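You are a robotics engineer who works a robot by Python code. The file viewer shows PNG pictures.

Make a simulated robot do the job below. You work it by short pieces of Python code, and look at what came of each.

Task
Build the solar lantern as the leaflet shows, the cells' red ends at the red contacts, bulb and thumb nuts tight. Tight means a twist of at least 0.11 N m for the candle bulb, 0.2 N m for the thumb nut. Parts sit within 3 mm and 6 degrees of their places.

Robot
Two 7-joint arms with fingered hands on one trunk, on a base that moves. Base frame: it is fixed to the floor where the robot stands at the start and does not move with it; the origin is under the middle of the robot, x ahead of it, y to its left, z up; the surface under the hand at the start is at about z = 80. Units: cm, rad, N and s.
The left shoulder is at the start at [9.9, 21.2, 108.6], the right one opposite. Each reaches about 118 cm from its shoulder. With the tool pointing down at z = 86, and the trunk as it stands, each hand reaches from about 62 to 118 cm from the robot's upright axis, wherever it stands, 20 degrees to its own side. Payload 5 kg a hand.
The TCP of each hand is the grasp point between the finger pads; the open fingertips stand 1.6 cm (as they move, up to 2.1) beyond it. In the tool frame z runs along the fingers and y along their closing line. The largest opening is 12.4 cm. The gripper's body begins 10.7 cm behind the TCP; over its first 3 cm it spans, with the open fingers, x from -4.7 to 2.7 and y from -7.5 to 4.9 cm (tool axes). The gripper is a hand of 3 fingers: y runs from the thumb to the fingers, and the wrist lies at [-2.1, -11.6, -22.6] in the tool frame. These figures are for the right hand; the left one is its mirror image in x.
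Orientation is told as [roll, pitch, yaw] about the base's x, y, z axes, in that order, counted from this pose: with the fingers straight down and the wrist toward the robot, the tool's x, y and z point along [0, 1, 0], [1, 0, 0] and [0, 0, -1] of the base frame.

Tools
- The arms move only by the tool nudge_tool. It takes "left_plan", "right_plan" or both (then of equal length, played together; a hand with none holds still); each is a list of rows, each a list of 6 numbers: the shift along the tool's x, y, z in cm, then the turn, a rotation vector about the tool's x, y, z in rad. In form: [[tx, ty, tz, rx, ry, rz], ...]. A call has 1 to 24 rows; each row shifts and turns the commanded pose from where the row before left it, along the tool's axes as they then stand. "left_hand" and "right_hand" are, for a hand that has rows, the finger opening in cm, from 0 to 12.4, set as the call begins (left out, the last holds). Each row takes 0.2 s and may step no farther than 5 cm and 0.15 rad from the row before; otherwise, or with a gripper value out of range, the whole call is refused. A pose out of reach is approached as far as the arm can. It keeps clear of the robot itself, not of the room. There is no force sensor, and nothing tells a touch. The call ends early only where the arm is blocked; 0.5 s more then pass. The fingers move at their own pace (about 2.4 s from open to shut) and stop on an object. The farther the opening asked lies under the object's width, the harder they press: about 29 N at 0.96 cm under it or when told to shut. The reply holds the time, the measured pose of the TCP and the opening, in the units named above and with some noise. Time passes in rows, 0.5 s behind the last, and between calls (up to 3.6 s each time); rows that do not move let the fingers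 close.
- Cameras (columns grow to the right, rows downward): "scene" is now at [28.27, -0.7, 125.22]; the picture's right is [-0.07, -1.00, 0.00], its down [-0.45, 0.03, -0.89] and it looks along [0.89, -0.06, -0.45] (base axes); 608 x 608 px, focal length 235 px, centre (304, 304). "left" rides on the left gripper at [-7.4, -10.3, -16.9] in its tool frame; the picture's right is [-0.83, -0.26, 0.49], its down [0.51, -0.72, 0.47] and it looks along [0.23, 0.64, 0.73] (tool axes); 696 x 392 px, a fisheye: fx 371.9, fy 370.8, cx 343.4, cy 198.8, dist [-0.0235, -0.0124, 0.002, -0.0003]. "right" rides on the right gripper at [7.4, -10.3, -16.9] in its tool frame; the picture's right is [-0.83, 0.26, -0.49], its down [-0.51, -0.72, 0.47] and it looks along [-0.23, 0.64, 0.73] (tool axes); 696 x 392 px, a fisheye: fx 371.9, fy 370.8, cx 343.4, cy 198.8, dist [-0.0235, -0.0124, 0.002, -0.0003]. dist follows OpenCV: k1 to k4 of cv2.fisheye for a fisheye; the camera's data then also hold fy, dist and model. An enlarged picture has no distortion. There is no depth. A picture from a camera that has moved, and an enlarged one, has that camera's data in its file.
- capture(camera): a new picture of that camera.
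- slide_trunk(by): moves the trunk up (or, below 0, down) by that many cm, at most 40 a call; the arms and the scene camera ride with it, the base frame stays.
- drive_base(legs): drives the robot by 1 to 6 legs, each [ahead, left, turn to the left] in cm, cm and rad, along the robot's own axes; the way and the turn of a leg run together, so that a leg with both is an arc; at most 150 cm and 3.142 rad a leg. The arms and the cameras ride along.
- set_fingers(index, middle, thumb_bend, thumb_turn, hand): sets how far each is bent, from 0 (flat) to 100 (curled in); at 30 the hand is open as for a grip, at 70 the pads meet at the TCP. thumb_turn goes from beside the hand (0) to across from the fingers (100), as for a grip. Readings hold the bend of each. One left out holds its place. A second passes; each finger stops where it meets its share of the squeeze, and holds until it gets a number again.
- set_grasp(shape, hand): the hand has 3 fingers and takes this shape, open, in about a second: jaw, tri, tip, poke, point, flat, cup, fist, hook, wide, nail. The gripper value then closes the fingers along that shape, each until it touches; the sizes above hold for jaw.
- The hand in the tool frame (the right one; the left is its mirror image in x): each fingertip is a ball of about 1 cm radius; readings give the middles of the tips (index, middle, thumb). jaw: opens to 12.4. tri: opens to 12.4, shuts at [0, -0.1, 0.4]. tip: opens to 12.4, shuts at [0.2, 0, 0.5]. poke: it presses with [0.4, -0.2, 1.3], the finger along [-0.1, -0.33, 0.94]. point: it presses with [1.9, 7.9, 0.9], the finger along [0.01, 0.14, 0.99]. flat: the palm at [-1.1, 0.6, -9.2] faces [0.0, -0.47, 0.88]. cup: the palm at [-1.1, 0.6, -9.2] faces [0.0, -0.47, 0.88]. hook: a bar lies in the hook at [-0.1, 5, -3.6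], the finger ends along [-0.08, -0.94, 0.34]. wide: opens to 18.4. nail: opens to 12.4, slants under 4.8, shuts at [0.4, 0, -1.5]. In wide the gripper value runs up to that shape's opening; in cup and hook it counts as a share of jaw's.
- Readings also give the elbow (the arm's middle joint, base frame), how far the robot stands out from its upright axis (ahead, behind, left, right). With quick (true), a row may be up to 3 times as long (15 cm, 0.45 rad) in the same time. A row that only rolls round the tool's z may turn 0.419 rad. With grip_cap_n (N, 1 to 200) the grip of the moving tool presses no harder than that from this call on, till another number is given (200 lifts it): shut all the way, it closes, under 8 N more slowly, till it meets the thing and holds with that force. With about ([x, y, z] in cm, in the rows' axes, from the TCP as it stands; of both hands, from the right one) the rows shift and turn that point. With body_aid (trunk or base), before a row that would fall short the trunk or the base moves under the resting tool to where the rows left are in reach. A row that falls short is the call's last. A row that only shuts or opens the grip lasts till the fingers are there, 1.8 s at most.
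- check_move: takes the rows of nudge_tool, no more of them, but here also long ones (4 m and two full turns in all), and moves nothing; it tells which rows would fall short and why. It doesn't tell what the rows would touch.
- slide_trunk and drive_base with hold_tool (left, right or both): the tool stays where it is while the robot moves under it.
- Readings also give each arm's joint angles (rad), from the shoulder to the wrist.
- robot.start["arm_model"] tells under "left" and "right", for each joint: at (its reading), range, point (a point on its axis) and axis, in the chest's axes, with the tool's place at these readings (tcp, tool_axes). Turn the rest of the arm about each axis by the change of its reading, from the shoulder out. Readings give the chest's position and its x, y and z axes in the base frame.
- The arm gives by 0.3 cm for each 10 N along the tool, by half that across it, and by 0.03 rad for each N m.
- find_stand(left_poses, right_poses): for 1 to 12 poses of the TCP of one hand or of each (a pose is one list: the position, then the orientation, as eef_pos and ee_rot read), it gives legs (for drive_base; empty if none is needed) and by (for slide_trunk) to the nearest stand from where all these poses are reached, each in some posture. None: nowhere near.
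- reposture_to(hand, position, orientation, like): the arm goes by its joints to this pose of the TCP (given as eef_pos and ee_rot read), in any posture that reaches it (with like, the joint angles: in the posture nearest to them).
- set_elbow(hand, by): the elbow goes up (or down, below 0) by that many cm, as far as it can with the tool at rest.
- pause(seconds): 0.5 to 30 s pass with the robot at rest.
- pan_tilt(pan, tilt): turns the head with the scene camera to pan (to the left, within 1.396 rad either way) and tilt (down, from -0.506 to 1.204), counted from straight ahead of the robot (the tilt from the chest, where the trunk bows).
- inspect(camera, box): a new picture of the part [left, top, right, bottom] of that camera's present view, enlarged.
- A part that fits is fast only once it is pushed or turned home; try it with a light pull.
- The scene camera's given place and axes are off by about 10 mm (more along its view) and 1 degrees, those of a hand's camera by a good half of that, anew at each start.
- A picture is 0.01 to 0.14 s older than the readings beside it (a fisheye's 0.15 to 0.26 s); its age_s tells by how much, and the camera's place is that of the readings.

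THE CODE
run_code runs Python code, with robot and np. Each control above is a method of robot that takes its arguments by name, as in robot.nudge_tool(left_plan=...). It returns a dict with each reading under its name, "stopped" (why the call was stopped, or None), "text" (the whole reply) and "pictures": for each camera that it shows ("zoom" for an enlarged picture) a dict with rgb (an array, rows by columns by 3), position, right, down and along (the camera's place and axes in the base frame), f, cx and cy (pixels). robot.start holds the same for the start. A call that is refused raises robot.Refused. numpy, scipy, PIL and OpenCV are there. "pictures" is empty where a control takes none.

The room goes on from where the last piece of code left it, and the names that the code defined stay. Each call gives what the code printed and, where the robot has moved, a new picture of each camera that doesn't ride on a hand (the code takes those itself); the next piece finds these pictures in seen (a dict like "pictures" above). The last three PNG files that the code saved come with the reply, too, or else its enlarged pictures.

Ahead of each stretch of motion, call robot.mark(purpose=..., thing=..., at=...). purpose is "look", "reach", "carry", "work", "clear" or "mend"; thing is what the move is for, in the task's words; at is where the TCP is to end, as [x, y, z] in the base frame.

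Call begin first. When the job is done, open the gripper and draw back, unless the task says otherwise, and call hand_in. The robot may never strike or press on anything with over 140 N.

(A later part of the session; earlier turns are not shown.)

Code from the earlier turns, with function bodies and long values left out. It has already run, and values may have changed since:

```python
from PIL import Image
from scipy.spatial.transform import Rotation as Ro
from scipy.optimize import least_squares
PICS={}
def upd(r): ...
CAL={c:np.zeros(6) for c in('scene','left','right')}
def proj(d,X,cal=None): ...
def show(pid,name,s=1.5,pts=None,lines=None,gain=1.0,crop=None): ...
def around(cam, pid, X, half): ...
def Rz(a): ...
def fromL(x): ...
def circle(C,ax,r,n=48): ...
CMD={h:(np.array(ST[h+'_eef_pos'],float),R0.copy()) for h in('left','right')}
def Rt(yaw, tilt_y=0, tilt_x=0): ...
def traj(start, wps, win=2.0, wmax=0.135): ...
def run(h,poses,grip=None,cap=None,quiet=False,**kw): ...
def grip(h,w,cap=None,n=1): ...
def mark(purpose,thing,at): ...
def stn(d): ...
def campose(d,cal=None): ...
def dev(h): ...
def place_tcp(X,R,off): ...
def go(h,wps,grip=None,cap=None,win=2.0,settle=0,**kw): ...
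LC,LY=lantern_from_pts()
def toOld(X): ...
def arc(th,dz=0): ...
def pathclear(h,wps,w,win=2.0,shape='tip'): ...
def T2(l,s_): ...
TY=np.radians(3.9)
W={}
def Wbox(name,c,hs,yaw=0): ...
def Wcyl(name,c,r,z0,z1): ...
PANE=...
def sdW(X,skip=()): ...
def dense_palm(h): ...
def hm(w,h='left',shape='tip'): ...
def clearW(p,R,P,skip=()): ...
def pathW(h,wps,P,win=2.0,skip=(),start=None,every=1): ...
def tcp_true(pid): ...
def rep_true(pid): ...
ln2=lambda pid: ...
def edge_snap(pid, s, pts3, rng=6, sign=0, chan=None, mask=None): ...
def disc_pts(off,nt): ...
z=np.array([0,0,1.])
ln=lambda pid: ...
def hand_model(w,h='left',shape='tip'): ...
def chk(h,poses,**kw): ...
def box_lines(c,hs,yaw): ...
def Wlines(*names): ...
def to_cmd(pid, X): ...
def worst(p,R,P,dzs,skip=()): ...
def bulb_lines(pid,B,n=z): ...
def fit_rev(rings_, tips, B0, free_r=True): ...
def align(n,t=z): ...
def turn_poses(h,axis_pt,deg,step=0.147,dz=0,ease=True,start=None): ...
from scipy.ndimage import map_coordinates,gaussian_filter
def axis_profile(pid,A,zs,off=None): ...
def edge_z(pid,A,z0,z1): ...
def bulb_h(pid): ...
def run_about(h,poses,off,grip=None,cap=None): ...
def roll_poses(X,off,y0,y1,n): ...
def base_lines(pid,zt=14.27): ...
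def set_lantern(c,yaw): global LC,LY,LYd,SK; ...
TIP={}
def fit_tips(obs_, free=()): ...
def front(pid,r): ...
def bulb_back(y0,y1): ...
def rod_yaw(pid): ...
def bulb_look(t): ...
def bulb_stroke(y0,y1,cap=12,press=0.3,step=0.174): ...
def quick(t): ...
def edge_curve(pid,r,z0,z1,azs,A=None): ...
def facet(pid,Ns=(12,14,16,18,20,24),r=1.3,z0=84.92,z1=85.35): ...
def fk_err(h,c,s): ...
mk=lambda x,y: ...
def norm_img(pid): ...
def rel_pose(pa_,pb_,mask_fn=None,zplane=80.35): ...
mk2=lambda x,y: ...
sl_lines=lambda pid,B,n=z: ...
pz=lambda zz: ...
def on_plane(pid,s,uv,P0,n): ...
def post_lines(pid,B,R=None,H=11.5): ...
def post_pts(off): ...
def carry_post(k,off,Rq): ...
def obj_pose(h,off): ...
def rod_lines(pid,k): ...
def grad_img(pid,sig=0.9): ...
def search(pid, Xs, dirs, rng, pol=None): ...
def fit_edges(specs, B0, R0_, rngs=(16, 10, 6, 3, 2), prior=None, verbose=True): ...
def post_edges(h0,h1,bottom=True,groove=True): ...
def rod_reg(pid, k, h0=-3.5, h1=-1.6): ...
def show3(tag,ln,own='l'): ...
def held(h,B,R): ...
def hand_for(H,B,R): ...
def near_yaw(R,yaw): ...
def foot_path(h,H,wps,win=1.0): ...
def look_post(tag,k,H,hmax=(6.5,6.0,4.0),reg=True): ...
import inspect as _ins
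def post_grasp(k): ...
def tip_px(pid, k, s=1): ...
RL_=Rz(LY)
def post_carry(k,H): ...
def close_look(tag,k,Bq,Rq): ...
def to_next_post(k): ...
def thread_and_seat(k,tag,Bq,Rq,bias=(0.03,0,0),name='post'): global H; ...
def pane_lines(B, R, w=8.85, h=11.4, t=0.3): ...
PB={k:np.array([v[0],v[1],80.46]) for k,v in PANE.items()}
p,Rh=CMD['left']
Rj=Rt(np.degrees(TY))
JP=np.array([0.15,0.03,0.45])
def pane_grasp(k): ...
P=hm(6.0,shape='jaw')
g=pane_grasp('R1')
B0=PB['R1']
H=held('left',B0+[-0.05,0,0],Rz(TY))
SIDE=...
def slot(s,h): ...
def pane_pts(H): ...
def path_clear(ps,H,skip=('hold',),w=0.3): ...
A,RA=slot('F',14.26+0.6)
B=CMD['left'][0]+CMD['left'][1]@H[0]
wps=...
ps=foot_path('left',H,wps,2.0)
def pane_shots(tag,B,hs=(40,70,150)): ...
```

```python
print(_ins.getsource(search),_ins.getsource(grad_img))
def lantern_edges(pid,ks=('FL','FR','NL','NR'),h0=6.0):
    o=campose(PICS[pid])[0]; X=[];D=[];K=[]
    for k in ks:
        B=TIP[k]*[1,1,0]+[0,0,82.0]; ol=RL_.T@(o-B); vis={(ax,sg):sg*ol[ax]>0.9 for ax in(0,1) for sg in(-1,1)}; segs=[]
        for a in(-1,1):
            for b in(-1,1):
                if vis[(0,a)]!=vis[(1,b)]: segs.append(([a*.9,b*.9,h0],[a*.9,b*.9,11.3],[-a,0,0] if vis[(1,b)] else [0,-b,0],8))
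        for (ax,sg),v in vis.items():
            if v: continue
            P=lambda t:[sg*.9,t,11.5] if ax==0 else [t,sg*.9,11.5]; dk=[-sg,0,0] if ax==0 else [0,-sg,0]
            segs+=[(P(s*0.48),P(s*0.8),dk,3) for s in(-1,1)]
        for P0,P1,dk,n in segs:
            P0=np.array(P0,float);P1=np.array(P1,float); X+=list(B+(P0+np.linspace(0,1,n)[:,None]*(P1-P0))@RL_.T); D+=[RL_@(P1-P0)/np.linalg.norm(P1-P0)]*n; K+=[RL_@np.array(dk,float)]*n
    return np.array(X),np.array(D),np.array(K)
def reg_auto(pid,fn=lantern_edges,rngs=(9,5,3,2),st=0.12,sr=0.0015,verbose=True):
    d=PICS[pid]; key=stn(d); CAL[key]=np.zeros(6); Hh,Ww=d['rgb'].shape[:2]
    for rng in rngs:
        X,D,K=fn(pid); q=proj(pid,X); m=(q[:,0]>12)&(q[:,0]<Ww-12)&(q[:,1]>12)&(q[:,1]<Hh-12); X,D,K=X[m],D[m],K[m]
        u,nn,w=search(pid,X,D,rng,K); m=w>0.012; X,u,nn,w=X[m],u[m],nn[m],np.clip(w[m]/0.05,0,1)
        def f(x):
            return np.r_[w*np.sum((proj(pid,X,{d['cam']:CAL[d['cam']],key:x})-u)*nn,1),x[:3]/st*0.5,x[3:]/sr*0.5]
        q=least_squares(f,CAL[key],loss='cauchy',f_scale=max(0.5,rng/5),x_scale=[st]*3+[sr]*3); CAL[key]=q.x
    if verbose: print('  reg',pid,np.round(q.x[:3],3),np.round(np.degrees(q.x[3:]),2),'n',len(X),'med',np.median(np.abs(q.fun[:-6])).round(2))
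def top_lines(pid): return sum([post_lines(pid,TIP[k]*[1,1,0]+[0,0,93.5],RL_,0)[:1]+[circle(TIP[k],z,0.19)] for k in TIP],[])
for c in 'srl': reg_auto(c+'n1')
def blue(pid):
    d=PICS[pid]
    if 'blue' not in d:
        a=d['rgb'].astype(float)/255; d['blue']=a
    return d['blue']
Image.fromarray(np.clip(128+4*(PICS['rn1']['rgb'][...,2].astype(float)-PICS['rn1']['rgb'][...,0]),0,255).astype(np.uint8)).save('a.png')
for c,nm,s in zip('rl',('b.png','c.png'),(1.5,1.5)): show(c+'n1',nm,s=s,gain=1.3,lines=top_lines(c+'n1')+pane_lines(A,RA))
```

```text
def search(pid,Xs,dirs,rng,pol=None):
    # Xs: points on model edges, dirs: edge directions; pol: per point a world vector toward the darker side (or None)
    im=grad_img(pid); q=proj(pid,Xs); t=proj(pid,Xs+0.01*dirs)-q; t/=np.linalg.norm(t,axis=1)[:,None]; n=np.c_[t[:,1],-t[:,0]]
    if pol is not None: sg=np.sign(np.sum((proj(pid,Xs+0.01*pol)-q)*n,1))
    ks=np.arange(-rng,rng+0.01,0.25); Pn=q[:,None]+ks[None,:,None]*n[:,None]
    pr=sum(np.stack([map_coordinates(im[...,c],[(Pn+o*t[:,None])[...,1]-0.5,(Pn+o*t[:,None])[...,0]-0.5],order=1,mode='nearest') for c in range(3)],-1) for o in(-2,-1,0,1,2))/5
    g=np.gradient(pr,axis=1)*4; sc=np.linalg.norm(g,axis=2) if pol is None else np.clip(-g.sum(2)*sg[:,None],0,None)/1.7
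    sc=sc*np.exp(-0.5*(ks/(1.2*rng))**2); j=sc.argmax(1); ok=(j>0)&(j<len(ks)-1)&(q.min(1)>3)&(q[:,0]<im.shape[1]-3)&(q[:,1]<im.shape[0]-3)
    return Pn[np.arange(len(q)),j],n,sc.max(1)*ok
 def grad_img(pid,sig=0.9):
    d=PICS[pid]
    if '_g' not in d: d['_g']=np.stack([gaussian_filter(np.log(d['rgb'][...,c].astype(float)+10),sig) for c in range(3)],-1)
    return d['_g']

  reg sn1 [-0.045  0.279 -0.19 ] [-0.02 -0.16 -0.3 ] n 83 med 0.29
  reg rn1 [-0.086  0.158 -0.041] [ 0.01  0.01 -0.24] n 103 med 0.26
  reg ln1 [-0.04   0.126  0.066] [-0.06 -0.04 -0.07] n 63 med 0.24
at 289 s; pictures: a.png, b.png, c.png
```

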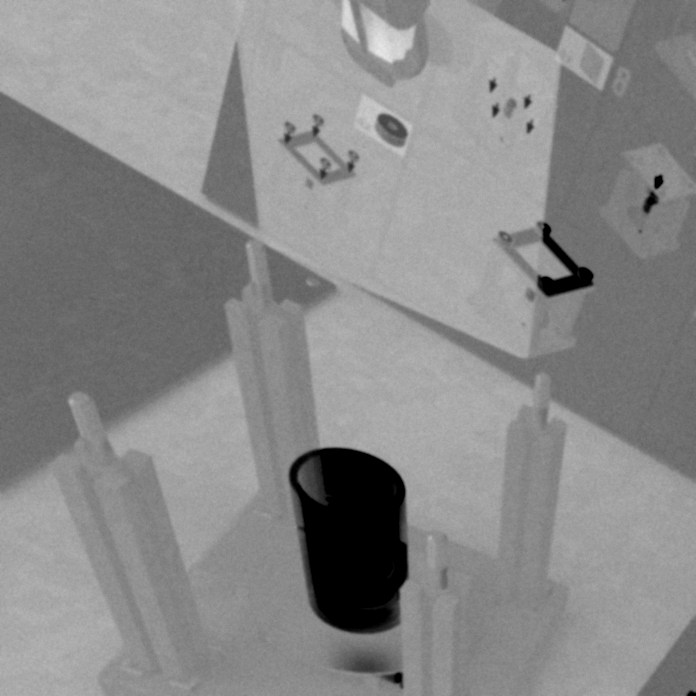

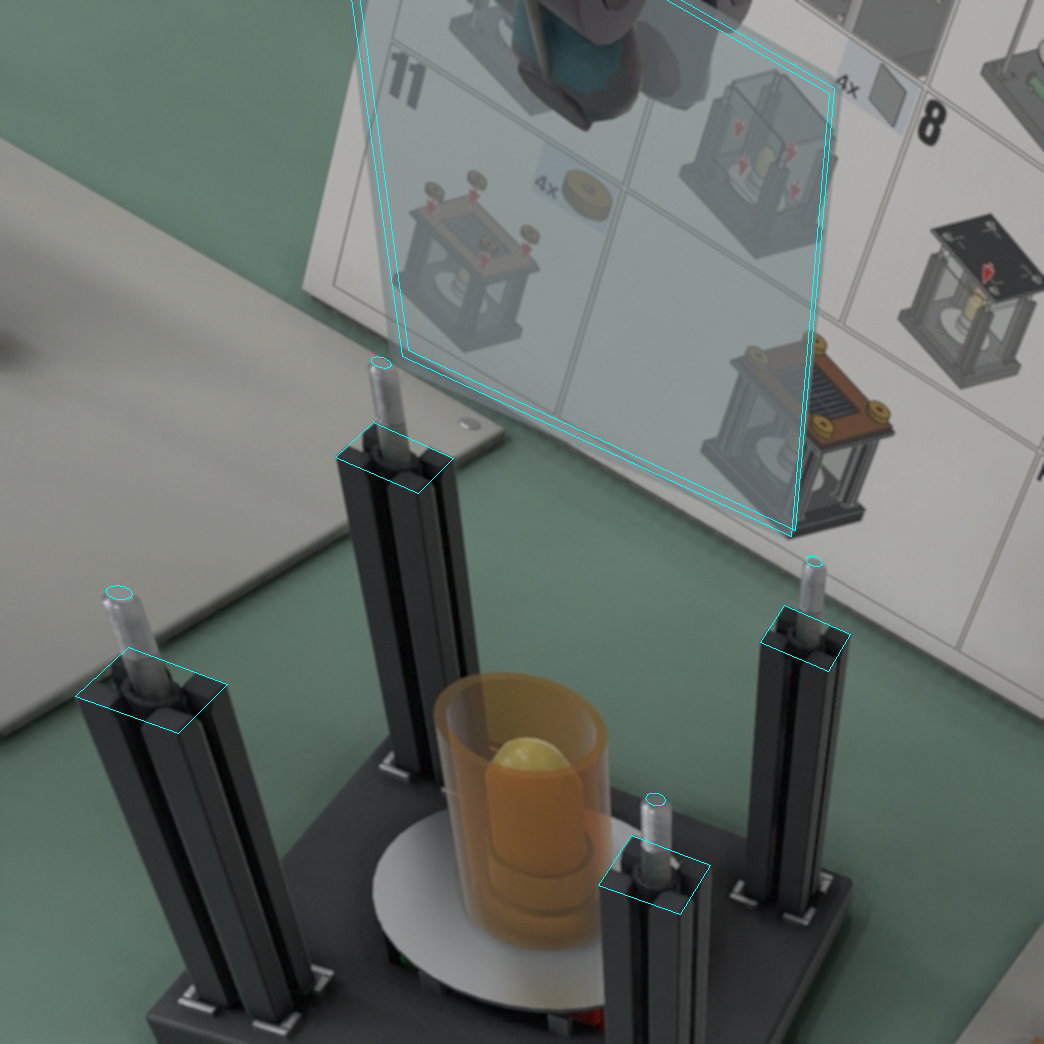

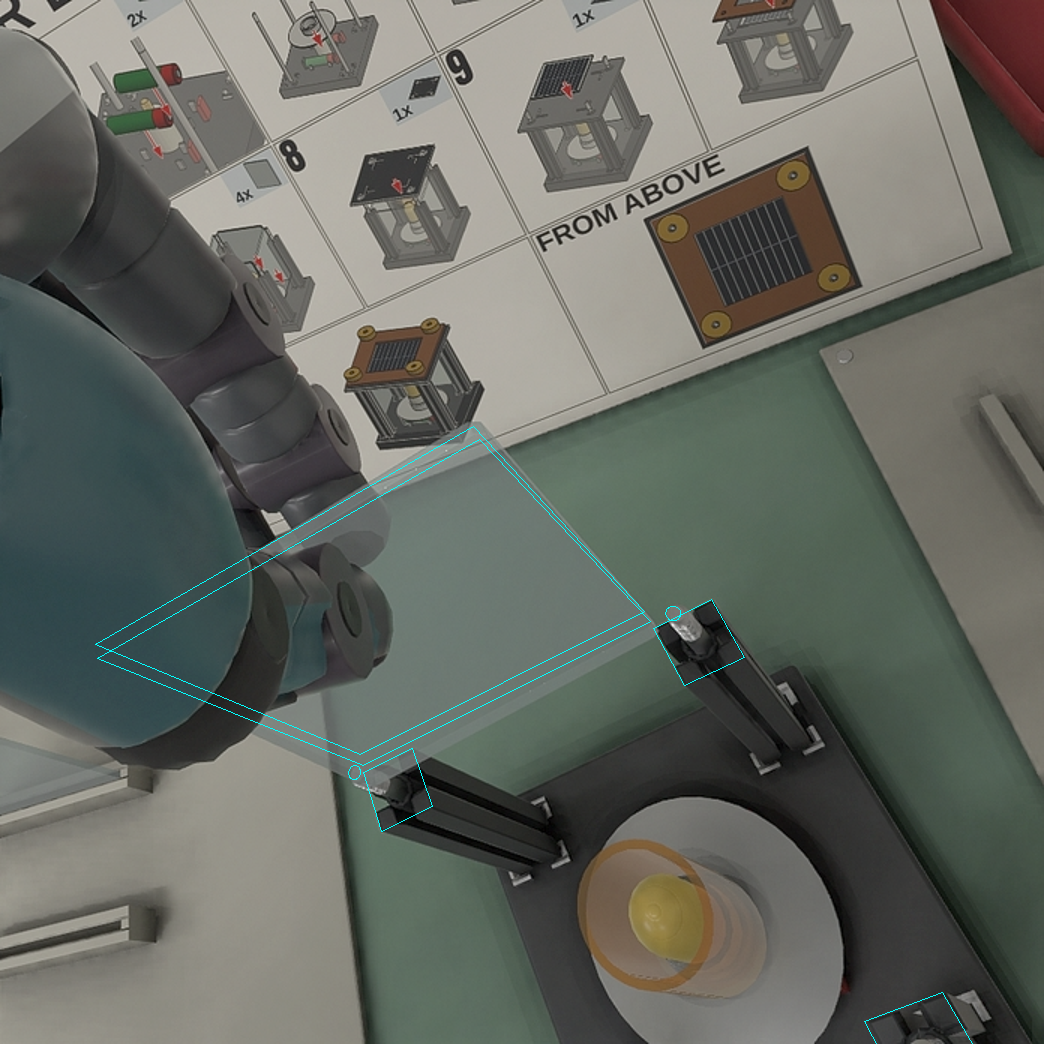

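```python
def cau(r,c): return np.sign(r)*c*np.sqrt(np.log1p((r/c)**2))
def reg_auto(pid,fn=lantern_edges,rngs=(9,5,3,2),st=0.12,sr=0.0012,verbose=True):
    d=PICS[pid]; key=stn(d); CAL[key]=np.zeros(6); Hh,Ww=d['rgb'].shape[:2]
    for rng in rngs:
        X,D,K=fn(pid); q=proj(pid,X); m=(q[:,0]>12)&(q[:,0]<Ww-12)&(q[:,1]>12)&(q[:,1]<Hh-12); X,D,K=X[m],D[m],K[m]
        u,nn,w=search(pid,X,D,rng,K); m=w>0.012; X,u,nn,w=X[m],u[m],nn[m],np.clip(w[m]/0.05,0,1)
        def f(x):
            return np.r_[cau(w*np.sum((proj(pid,X,{d['cam']:CAL[d['cam']],key:x})-u)*nn,1),max(0.7,rng/4)),x[:3]/st*1.5,x[3:]/sr*1.5]
        q=least_squares(f,CAL[key]+1e-6,x_scale=[st]*3+[sr]*3); CAL[key]=q.x
    if verbose: print('  reg',pid,np.round(q.x[:3],3),np.round(np.degrees(q.x[3:]),2),'n',len(X),'med',np.median(np.abs(q.fun[:-6])).round(2))
PW,PH,PT=8.85,11.4,0.3
def pane_sil(pid,B,R,hmax=11.0):
    # outline segments (object axes) with inward direction
    o=R.T@(campose(PICS[pid])[0]-B); sg=np.sign(o[0]); out=[]
    for b in(-1,1):
        a=-sg if b*o[1]>PW/2 else sg      # side face visible -> far face's edge is the outline
        out.append(([a*PT/2,b*PW/2,0.5],[a*PT/2,b*PW/2,hmax],[0,-b,0],26))
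    out.append(([sg*PT/2,-PW/2+0.5,0],[sg*PT/2,PW/2-0.5,0],[0,0,1],30))
    if hmax>=11: out+=[([-sg*PT/2,b*2.4,PH],[-sg*PT/2,b*(PW/2-0.4),PH],[0,0,-1],6) for b in(-1,1)]
    return out
def search_pane(pid,Xs,dirs,ins,rng):
    d=PICS[pid]
    if '_c' not in d: d['_c']=np.stack([gaussian_filter(d['rgb'][...,c].astype(float),0.9) for c in range(3)],-1)
    im=d['_c']; q=proj(pid,Xs); t=proj(pid,Xs+0.01*dirs)-q; t/=np.linalg.norm(t,axis=1)[:,None]; n=np.c_[t[:,1],-t[:,0]]
    n*=np.sign(np.sum((proj(pid,Xs+0.01*ins)-q)*n,1))[:,None]
    ks=np.arange(-rng-3,rng+3.01,0.25); Pn=q[:,None]+ks[None,:,None]*n[:,None]
    pr=sum(np.stack([map_coordinates(im[...,c],[(Pn+o*t[:,None])[...,1]-0.5,(Pn+o*t[:,None])[...,0]-0.5],order=1,mode='nearest') for c in range(3)],-1) for o in range(-4,5))/9
    ch=pr[...,2]-0.5*(pr[...,0]+pr[...,1])*1.0+0.0
    g=np.gradient(gaussian_filter(ch,(0,2)),axis=1)*4; g=g[:,12:-12]; kk=ks[12:-12]; sc=np.clip(g,0,None)*np.exp(-0.5*(kk/(1.2*rng))**2); j=sc.argmax(1)
    ok=(j>0)&(j<len(kk)-1)&(q.min(1)>8)&(q[:,0]<im.shape[1]-8)&(q[:,1]<im.shape[0]-8)
    return q+kk[j][:,None]*n,n,sc.max(1)*ok
def fit_pane(pids,B,R,rngs=(18,10,6,3,2),hmax=11.0,verbose=True):
    B,R=np.array(B,float),R.copy()
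    for rng in rngs:
        data=[]
        for pid in pids:
            for P0,P1,dk,n_ in pane_sil(pid,B,R,hmax):
                P0=np.array(P0,float);P1=np.array(P1,float); L=P0+np.linspace(0,1,n_)[:,None]*(P1-P0); dr=np.tile((P1-P0)/np.linalg.norm(P1-P0),(n_,1))
                u,nn,w=search_pane(pid,B+L@R.T,dr@R.T,np.tile(R@np.array(dk,float),(n_,1)),rng); m=w>0.9
                if m.any(): data.append((pid,L[m],u[m],nn[m],np.clip(w[m]/3,0,1)))
        def f(x):
            R2=Ro.from_rotvec(x[3:]).as_matrix()@R
            return np.concatenate([cau(w*np.sum((proj(pid,B+x[:3]+L@R2.T)-u)*nn,1),max(0.6,rng/5)) for pid,L,u,nn,w in data]+[x[:3]*0.3,x[3:]])
        q=least_squares(f,np.zeros(6)+1e-6); B=B+q.x[:3]; R=Ro.from_rotvec(q.x[3:]).as_matrix()@R
    if verbose: print('pane',B,[(pid[0],len(L),np.round(np.median(np.sum((proj(pid,B+L@R.T)-u)*nn,1)),1)) for pid,L,u,nn,w in data])
    return B,R
def pane_rel(s,B,R):
    A,RA=slot(s,11.5); e=RA.T@(B-A); r=np.degrees(Ro.from_matrix(RA.T@R).as_rotvec())
    print('  rel (normal,along,up)',np.round(e,3),'rot about (normal,along,up)',np.round(r,2),'corners normal',np.round([(RA.T@(B+R@[0,b*4.4,0]-A))[0] for b in(1,-1)],3)); return e,r
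for c in 'srl': reg_auto(c+'n1')
Bq,Rq=fit_pane([c+'n1' for c in 'srl'],A,RA); pane_rel('F',Bq,Rq)
for ps_ in('sr','sl','rl'): pane_rel('F',*fit_pane([c+'n1' for c in ps_],Bq,Rq,rngs=(4,3,2),verbose=False))
for c,nm,s in zip('srl',('a.png','b.png','c.png'),(1.7,1.5,1.5)): show(c+'n1',nm,s=s,gain=1.3,lines=top_lines(c+'n1')+pane_lines(Bq,Rq))
```

```text
reg sn1 [-0.017  0.02  -0.03 ] [-0.   -0.01 -0.04] n 84 med 0.48
  reg rn1 [-0.014  0.053 -0.01 ] [ 0.01  0.02 -0.05] n 106 med 0.38
  reg ln1 [-0.009  0.072  0.05 ] [ 0.01 -0.01 -0.01] n 64 med 0.25
pane [86.403 -9.487 96.983] [('s', 26, np.float64(-0.0)), ('s', 21, np.float64(-0.0)), ('s', 30, np.float64(-0.0)), ('s', 5, np.float64(-0.2)), ('s', 3, np.float64(-0.4)), ('r', 20, np.float64(-0.1)), ('r', 17, np.float64(0.0)), ('r', 29, np.float64(-1.2)), ('r', 4, np.float64(1.8)), ('l', 22, np.float64(0.5)), ('l', 10, np.float64(0.0)), ('l', 24, np.float64(0.5)), ('l', 5, np.float64(-0.1))]
  rel (normal,along,up) [-0.542 -0.082  3.483] rot about (normal,along,up) [0.2  2.54 1.98] corners normal [-0.694 -0.39 ]
  rel (normal,along,up) [-0.501 -0.088  3.471] rot about (normal,along,up) [0.11 2.21 2.01] corners normal [-0.655 -0.347]
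  rel (normal,along,up) [-0.558 -0.071  3.477] rot about (normal,along,up) [0.31 2.7  1.91] corners normal [-0.704 -0.412]
  rel (normal,along,up) [-0.607 -0.129  3.62 ] rot about (normal,along,up) [0.1  2.44 1.75] corners normal [-0.741 -0.473]
at 289 s; pictures: a.png, b.png, c.png
```

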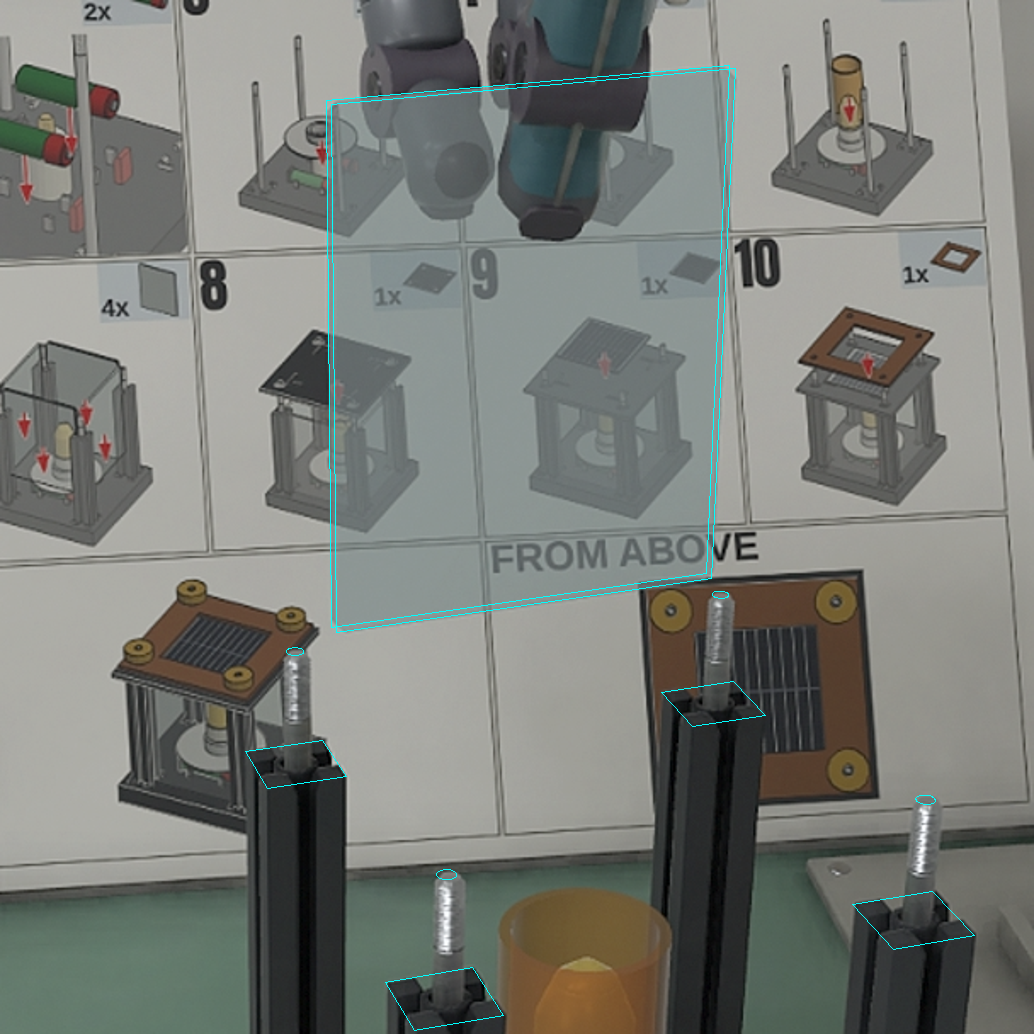

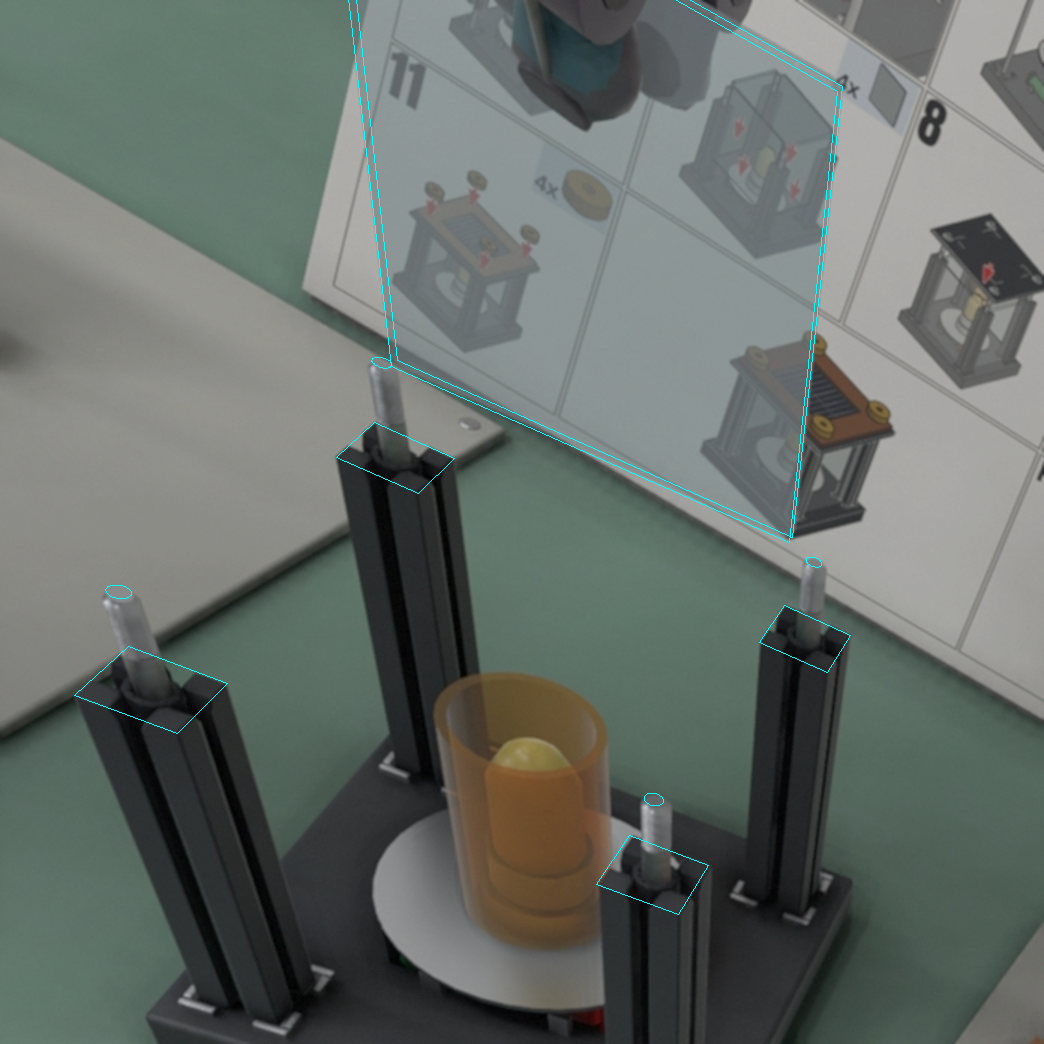

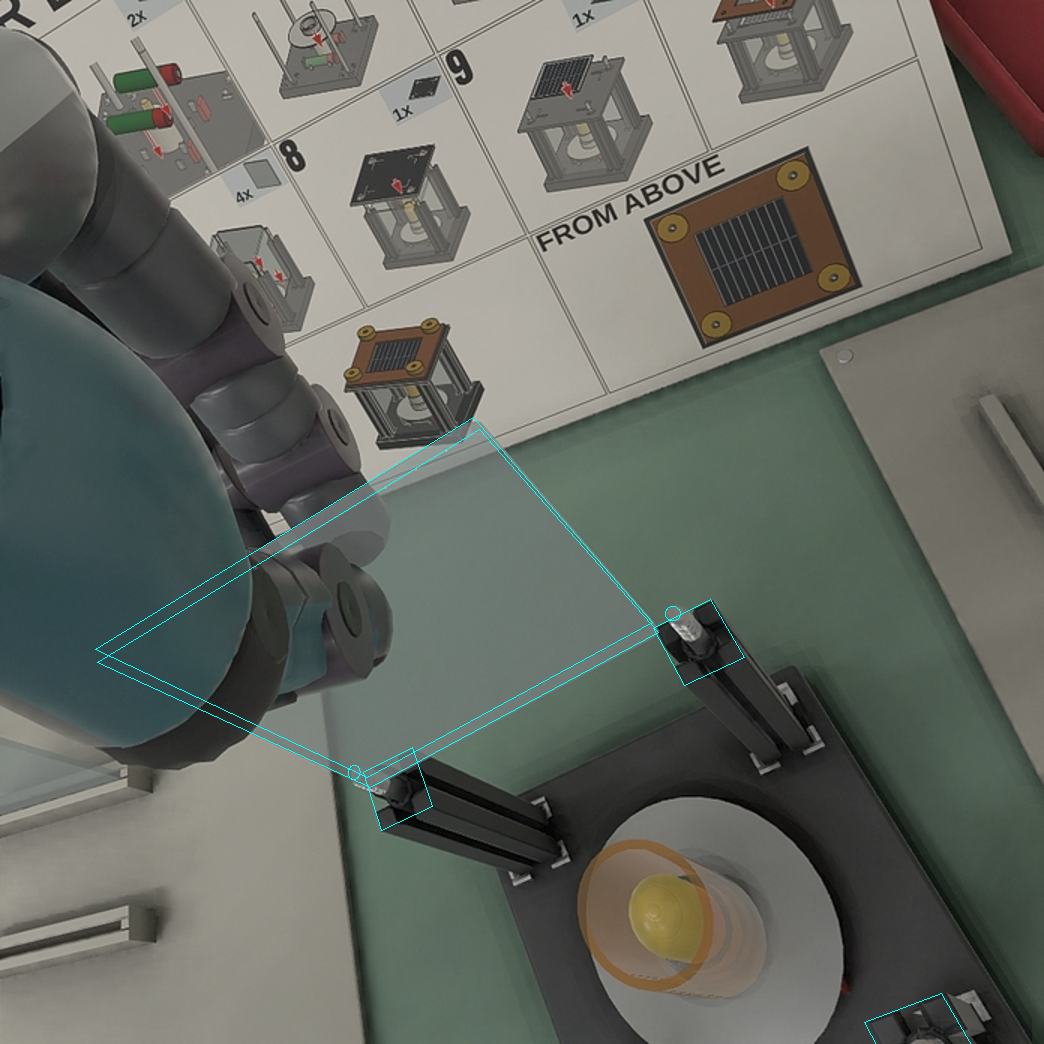

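```python
H=held('left',Bq,Rq); H_pane0=H
A,RA=slot('F',11.5)
ps=foot_path('left',H,[(A+[0,0,2.9],RA,0.6),(A+[0,0,0.35],RA,0.9)])
run('left',ps+[ps[-1]]*2); dev('left')
def look_pane(tag,s,hs=(36,60,130),hmax=11.0,cams='srl',disp=True):
    B,R=CMD['left'][0]+CMD['left'][1]@H[0],CMD['left'][1]@H[1]
    A,RA=slot(s,11.5)
    for cam,hf in zip(('scene','right','left'),hs): around(cam,cam[0]+tag,A+[0,0,2.0],hf); reg_auto(cam[0]+tag)
    Bq,Rq=fit_pane([c+tag for c in cams],B,R,hmax=hmax,rngs=(12,8,5,3,2)); pane_rel(s,Bq,Rq)
    if len(cams)==3:
        for ps_ in('sr','sl','rl'): pane_rel(s,*fit_pane([c+tag for c in ps_],Bq,Rq,rngs=(4,3,2),verbose=False,hmax=hmax))
    if disp:
        for c,nm,s_ in zip('srl',('a.png','b.png','c.png'),(1.7,1.5,1.5)): show(c+tag,nm,s=s_,gain=1.4,lines=top_lines(c+tag)+pane_lines(Bq,Rq))
    return Bq,Rq
Bq,Rq=look_pane('n1','F')
```

```text
left t 290.7 pos [ 86.86  -9.36 104.02] err [-0.134 -0.056 -0.071] rot err(deg) [-0.064 -0.046 -0.125] w 0.0 stopped None
  dev left [ 86.849  -9.267 103.995] off [-0.144  0.038 -0.096] [-0.181 -0.072 -0.176]
  reg sn1 [-0.024  0.05  -0.024] [-0.   -0.01 -0.05] n 91 med 0.43
  reg rn1 [-0.004  0.036  0.003] [ 0.01  0.02 -0.04] n 96 med 0.37
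  reg ln1 [ 0.047  0.029 -0.015] [ 0.01 -0.01 -0.03] n 56 med 0.22
pane [86.775 -9.338 93.855] [('s', 25, np.float64(0.0)), ('s', 24, np.float64(-0.0)), ('s', 30, np.float64(0.0)), ('s', 5, np.float64(-0.2)), ('s', 3, np.float64(-0.0)), ('r', 15, np.float64(-0.0)), ('r', 24, np.float64(0.3)), ('r', 30, np.float64(-0.2)), ('r', 6, np.float64(1.0)), ('r', 1, np.float64(0.2)), ('l', 18, np.float64(0.1)), ('l', 10, np.float64(-0.2)), ('l', 26, np.float64(0.3)), ('l', 6, np.float64(-0.1))]
  rel (normal,along,up) [-0.145 -0.025  0.355] rot about (normal,along,up) [-0.08  0.33 -0.19] corners normal [-0.131 -0.159]
  rel (normal,along,up) [-0.14  -0.025  0.354] rot about (normal,along,up) [-0.09  0.29 -0.1 ] corners normal [-0.132 -0.148]
  rel (normal,along,up) [-0.149 -0.024  0.349] rot about (normal,along,up) [-0.05  0.39 -0.25] corners normal [-0.129 -0.168]
  rel (normal,along,up) [-0.177 -0.045  0.41 ] rot about (normal,along,up) [-0.12  0.29 -0.26] corners normal [-0.157 -0.197]
at 291 s; pictures: scene, a.png, b.png, c.png
```

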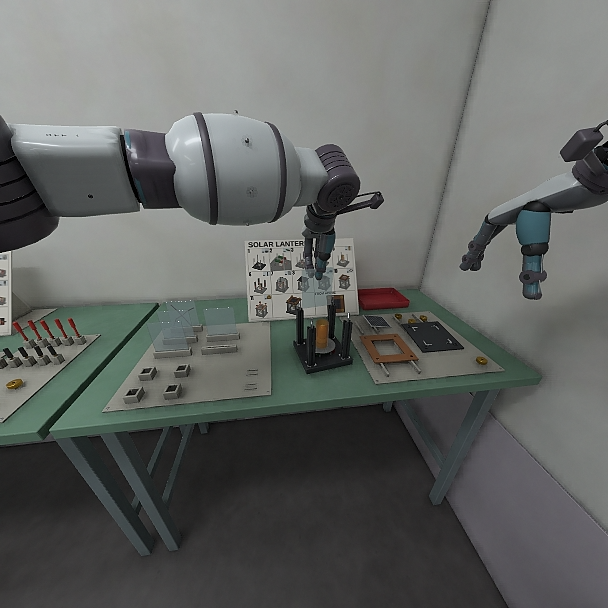

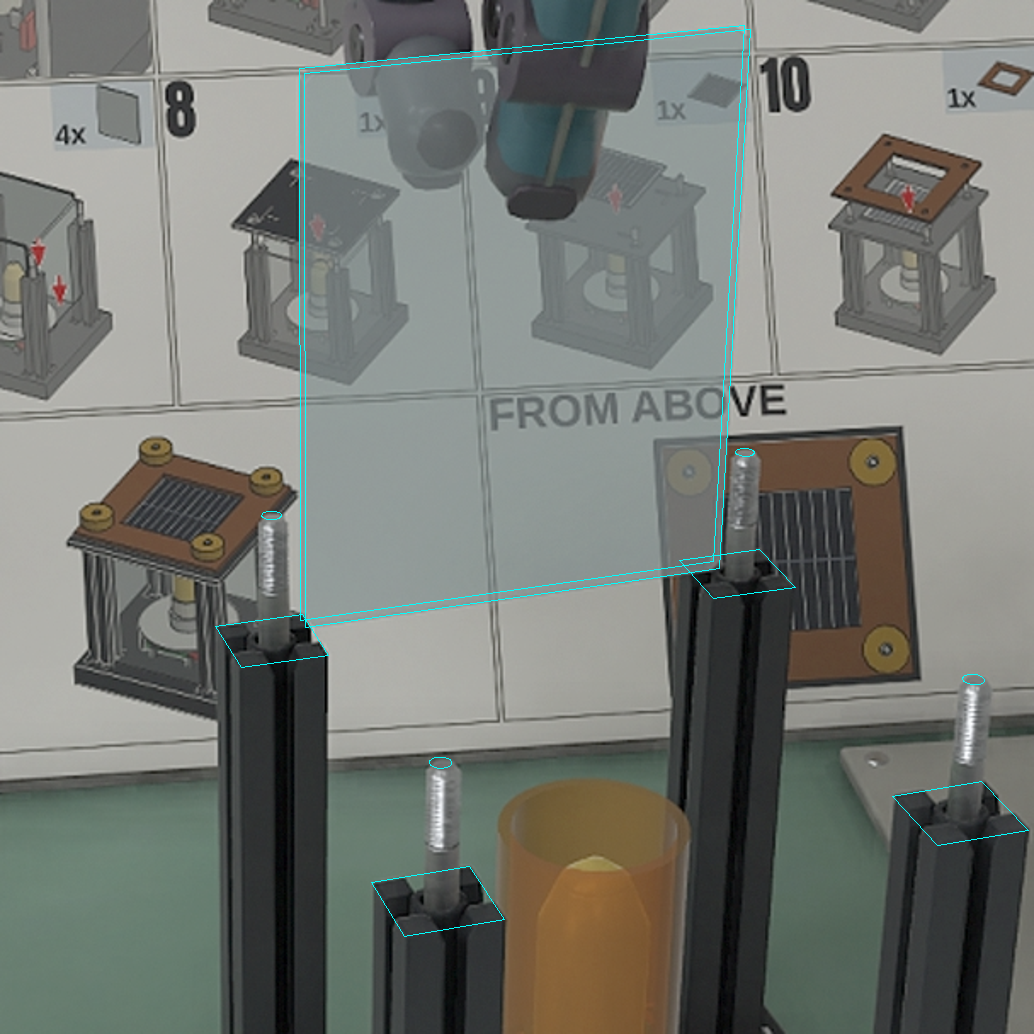

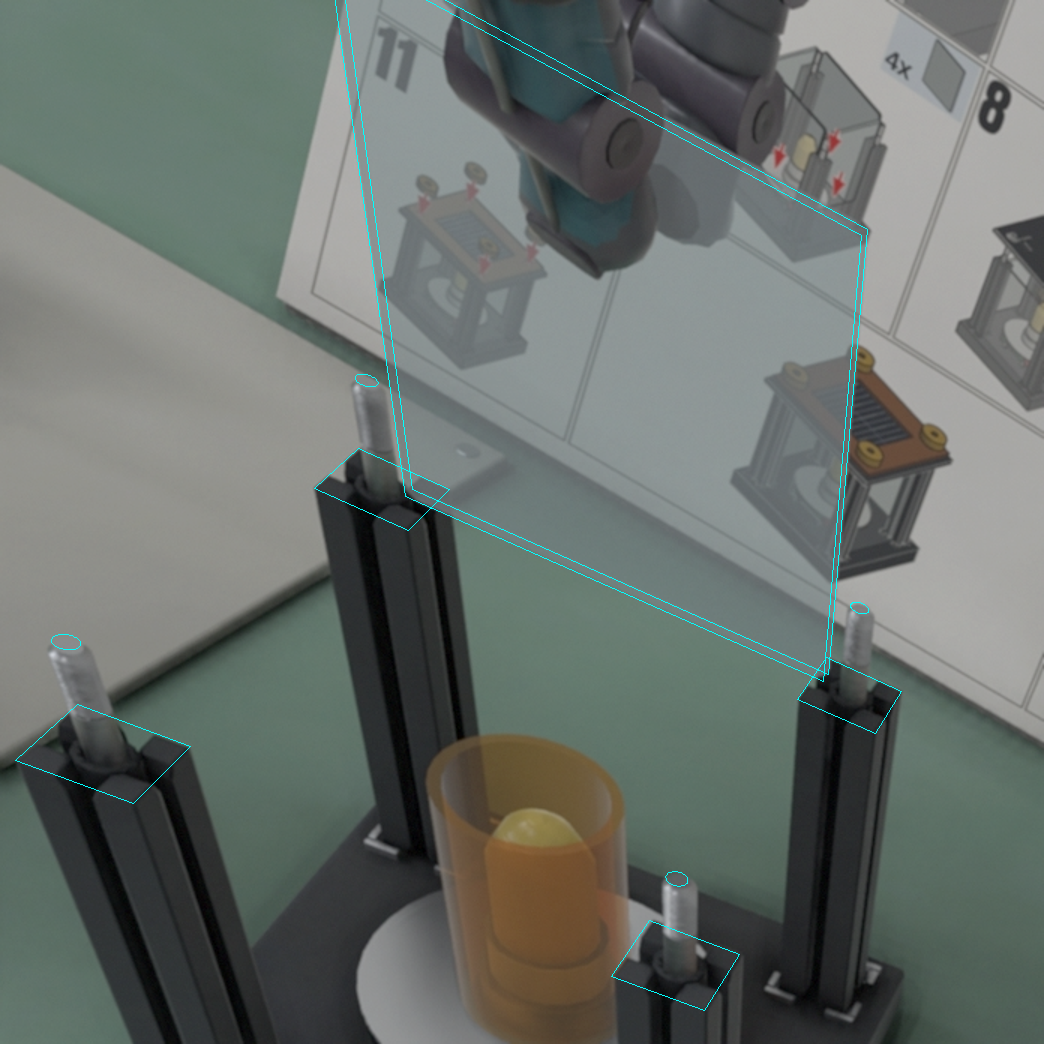

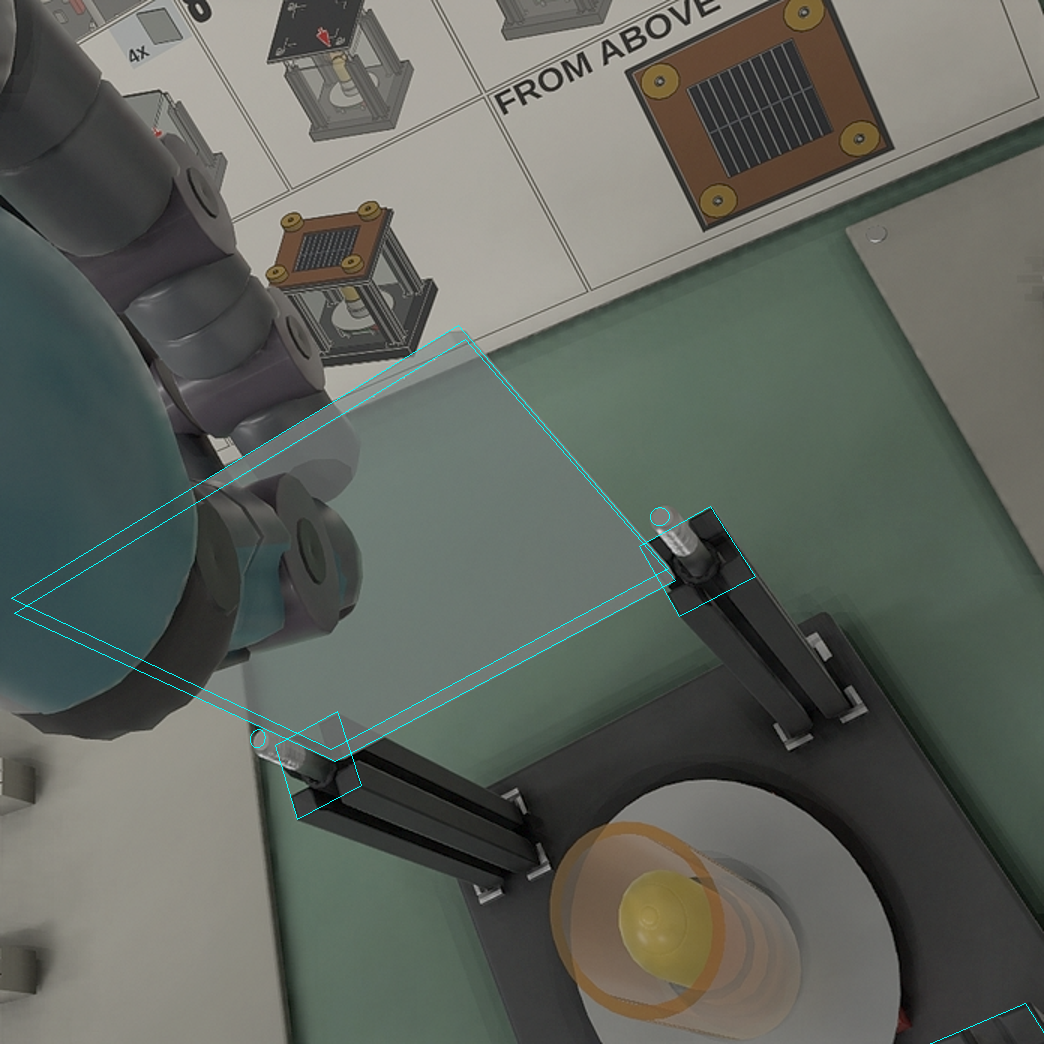

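```python
def start_pane(s,tag,Bq,Rq,rot=False,**kw):
    global H
    A,RA=slot(s,11.5); H=held('left',Bq,Rq); h=Bq[2]-A[2]; R=RA if rot else Rq
    ps=[hand_for(H,A+[0,0,dz],R) for dz in(min(h,0.35),0.2,0.03,-0.17,-0.42,-0.7,-0.7)]
    run('left',ps); e,_=dev('left')
    return look_pane(tag,s,**kw)
Bq,Rq=start_pane('F','n1',Bq,Rq)
```

```text
left t 292.2 pos [ 87.01  -9.18 103.06] err [-0.119  0.066  0.025] rot err(deg) [-0.02   0.022 -0.18 ] w 0.0 stopped None
  dev left [ 86.975  -9.247 102.998] off [-0.154 -0.001 -0.037] [-0.19  -0.099 -0.039]
  reg sn1 [-0.014  0.048 -0.031] [ 0.   -0.01 -0.05] n 91 med 0.44
  reg rn1 [-0.02   0.029  0.001] [ 0.01  0.02 -0.05] n 97 med 0.26
  reg ln1 [0.015 0.097 0.008] [ 0.02 -0.   -0.02] n 55 med 0.25
pane [86.894 -9.239 92.799] [('s', 23, np.float64(0.2)), ('s', 21, np.float64(0.0)), ('s', 29, np.float64(0.2)), ('s', 2, np.float64(-0.4)), ('s', 3, np.float64(-0.0)), ('r', 12, np.float64(-0.2)), ('r', 24, np.float64(0.1)), ('r', 1, np.float64(0.5)), ('l', 19, np.float64(-0.0)), ('l', 9, np.float64(0.0)), ('l', 27, np.float64(-0.3)), ('l', 6, np.float64(0.2))]
  rel (normal,along,up) [-0.006  0.043 -0.701] rot about (normal,along,up) [-0.09  0.4   0.06] corners normal [-0.011 -0.001]
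  rel (normal,along,up) [-0.011  0.047 -0.704] rot about (normal,along,up) [-0.08  0.31 -0.15] corners normal [-0.    -0.023]
  rel (normal,along,up) [-0.003  0.046 -0.706] rot about (normal,along,up) [-0.02  0.44  0.06] corners normal [-0.008  0.001]
  rel (normal,along,up) [-0.1   -0.001 -0.402] rot about (normal,along,up) [-0.07  0.01 -0.6 ] corners normal [-0.054 -0.146]
at 292 s; pictures: scene, a.png, b.png, c.png
```

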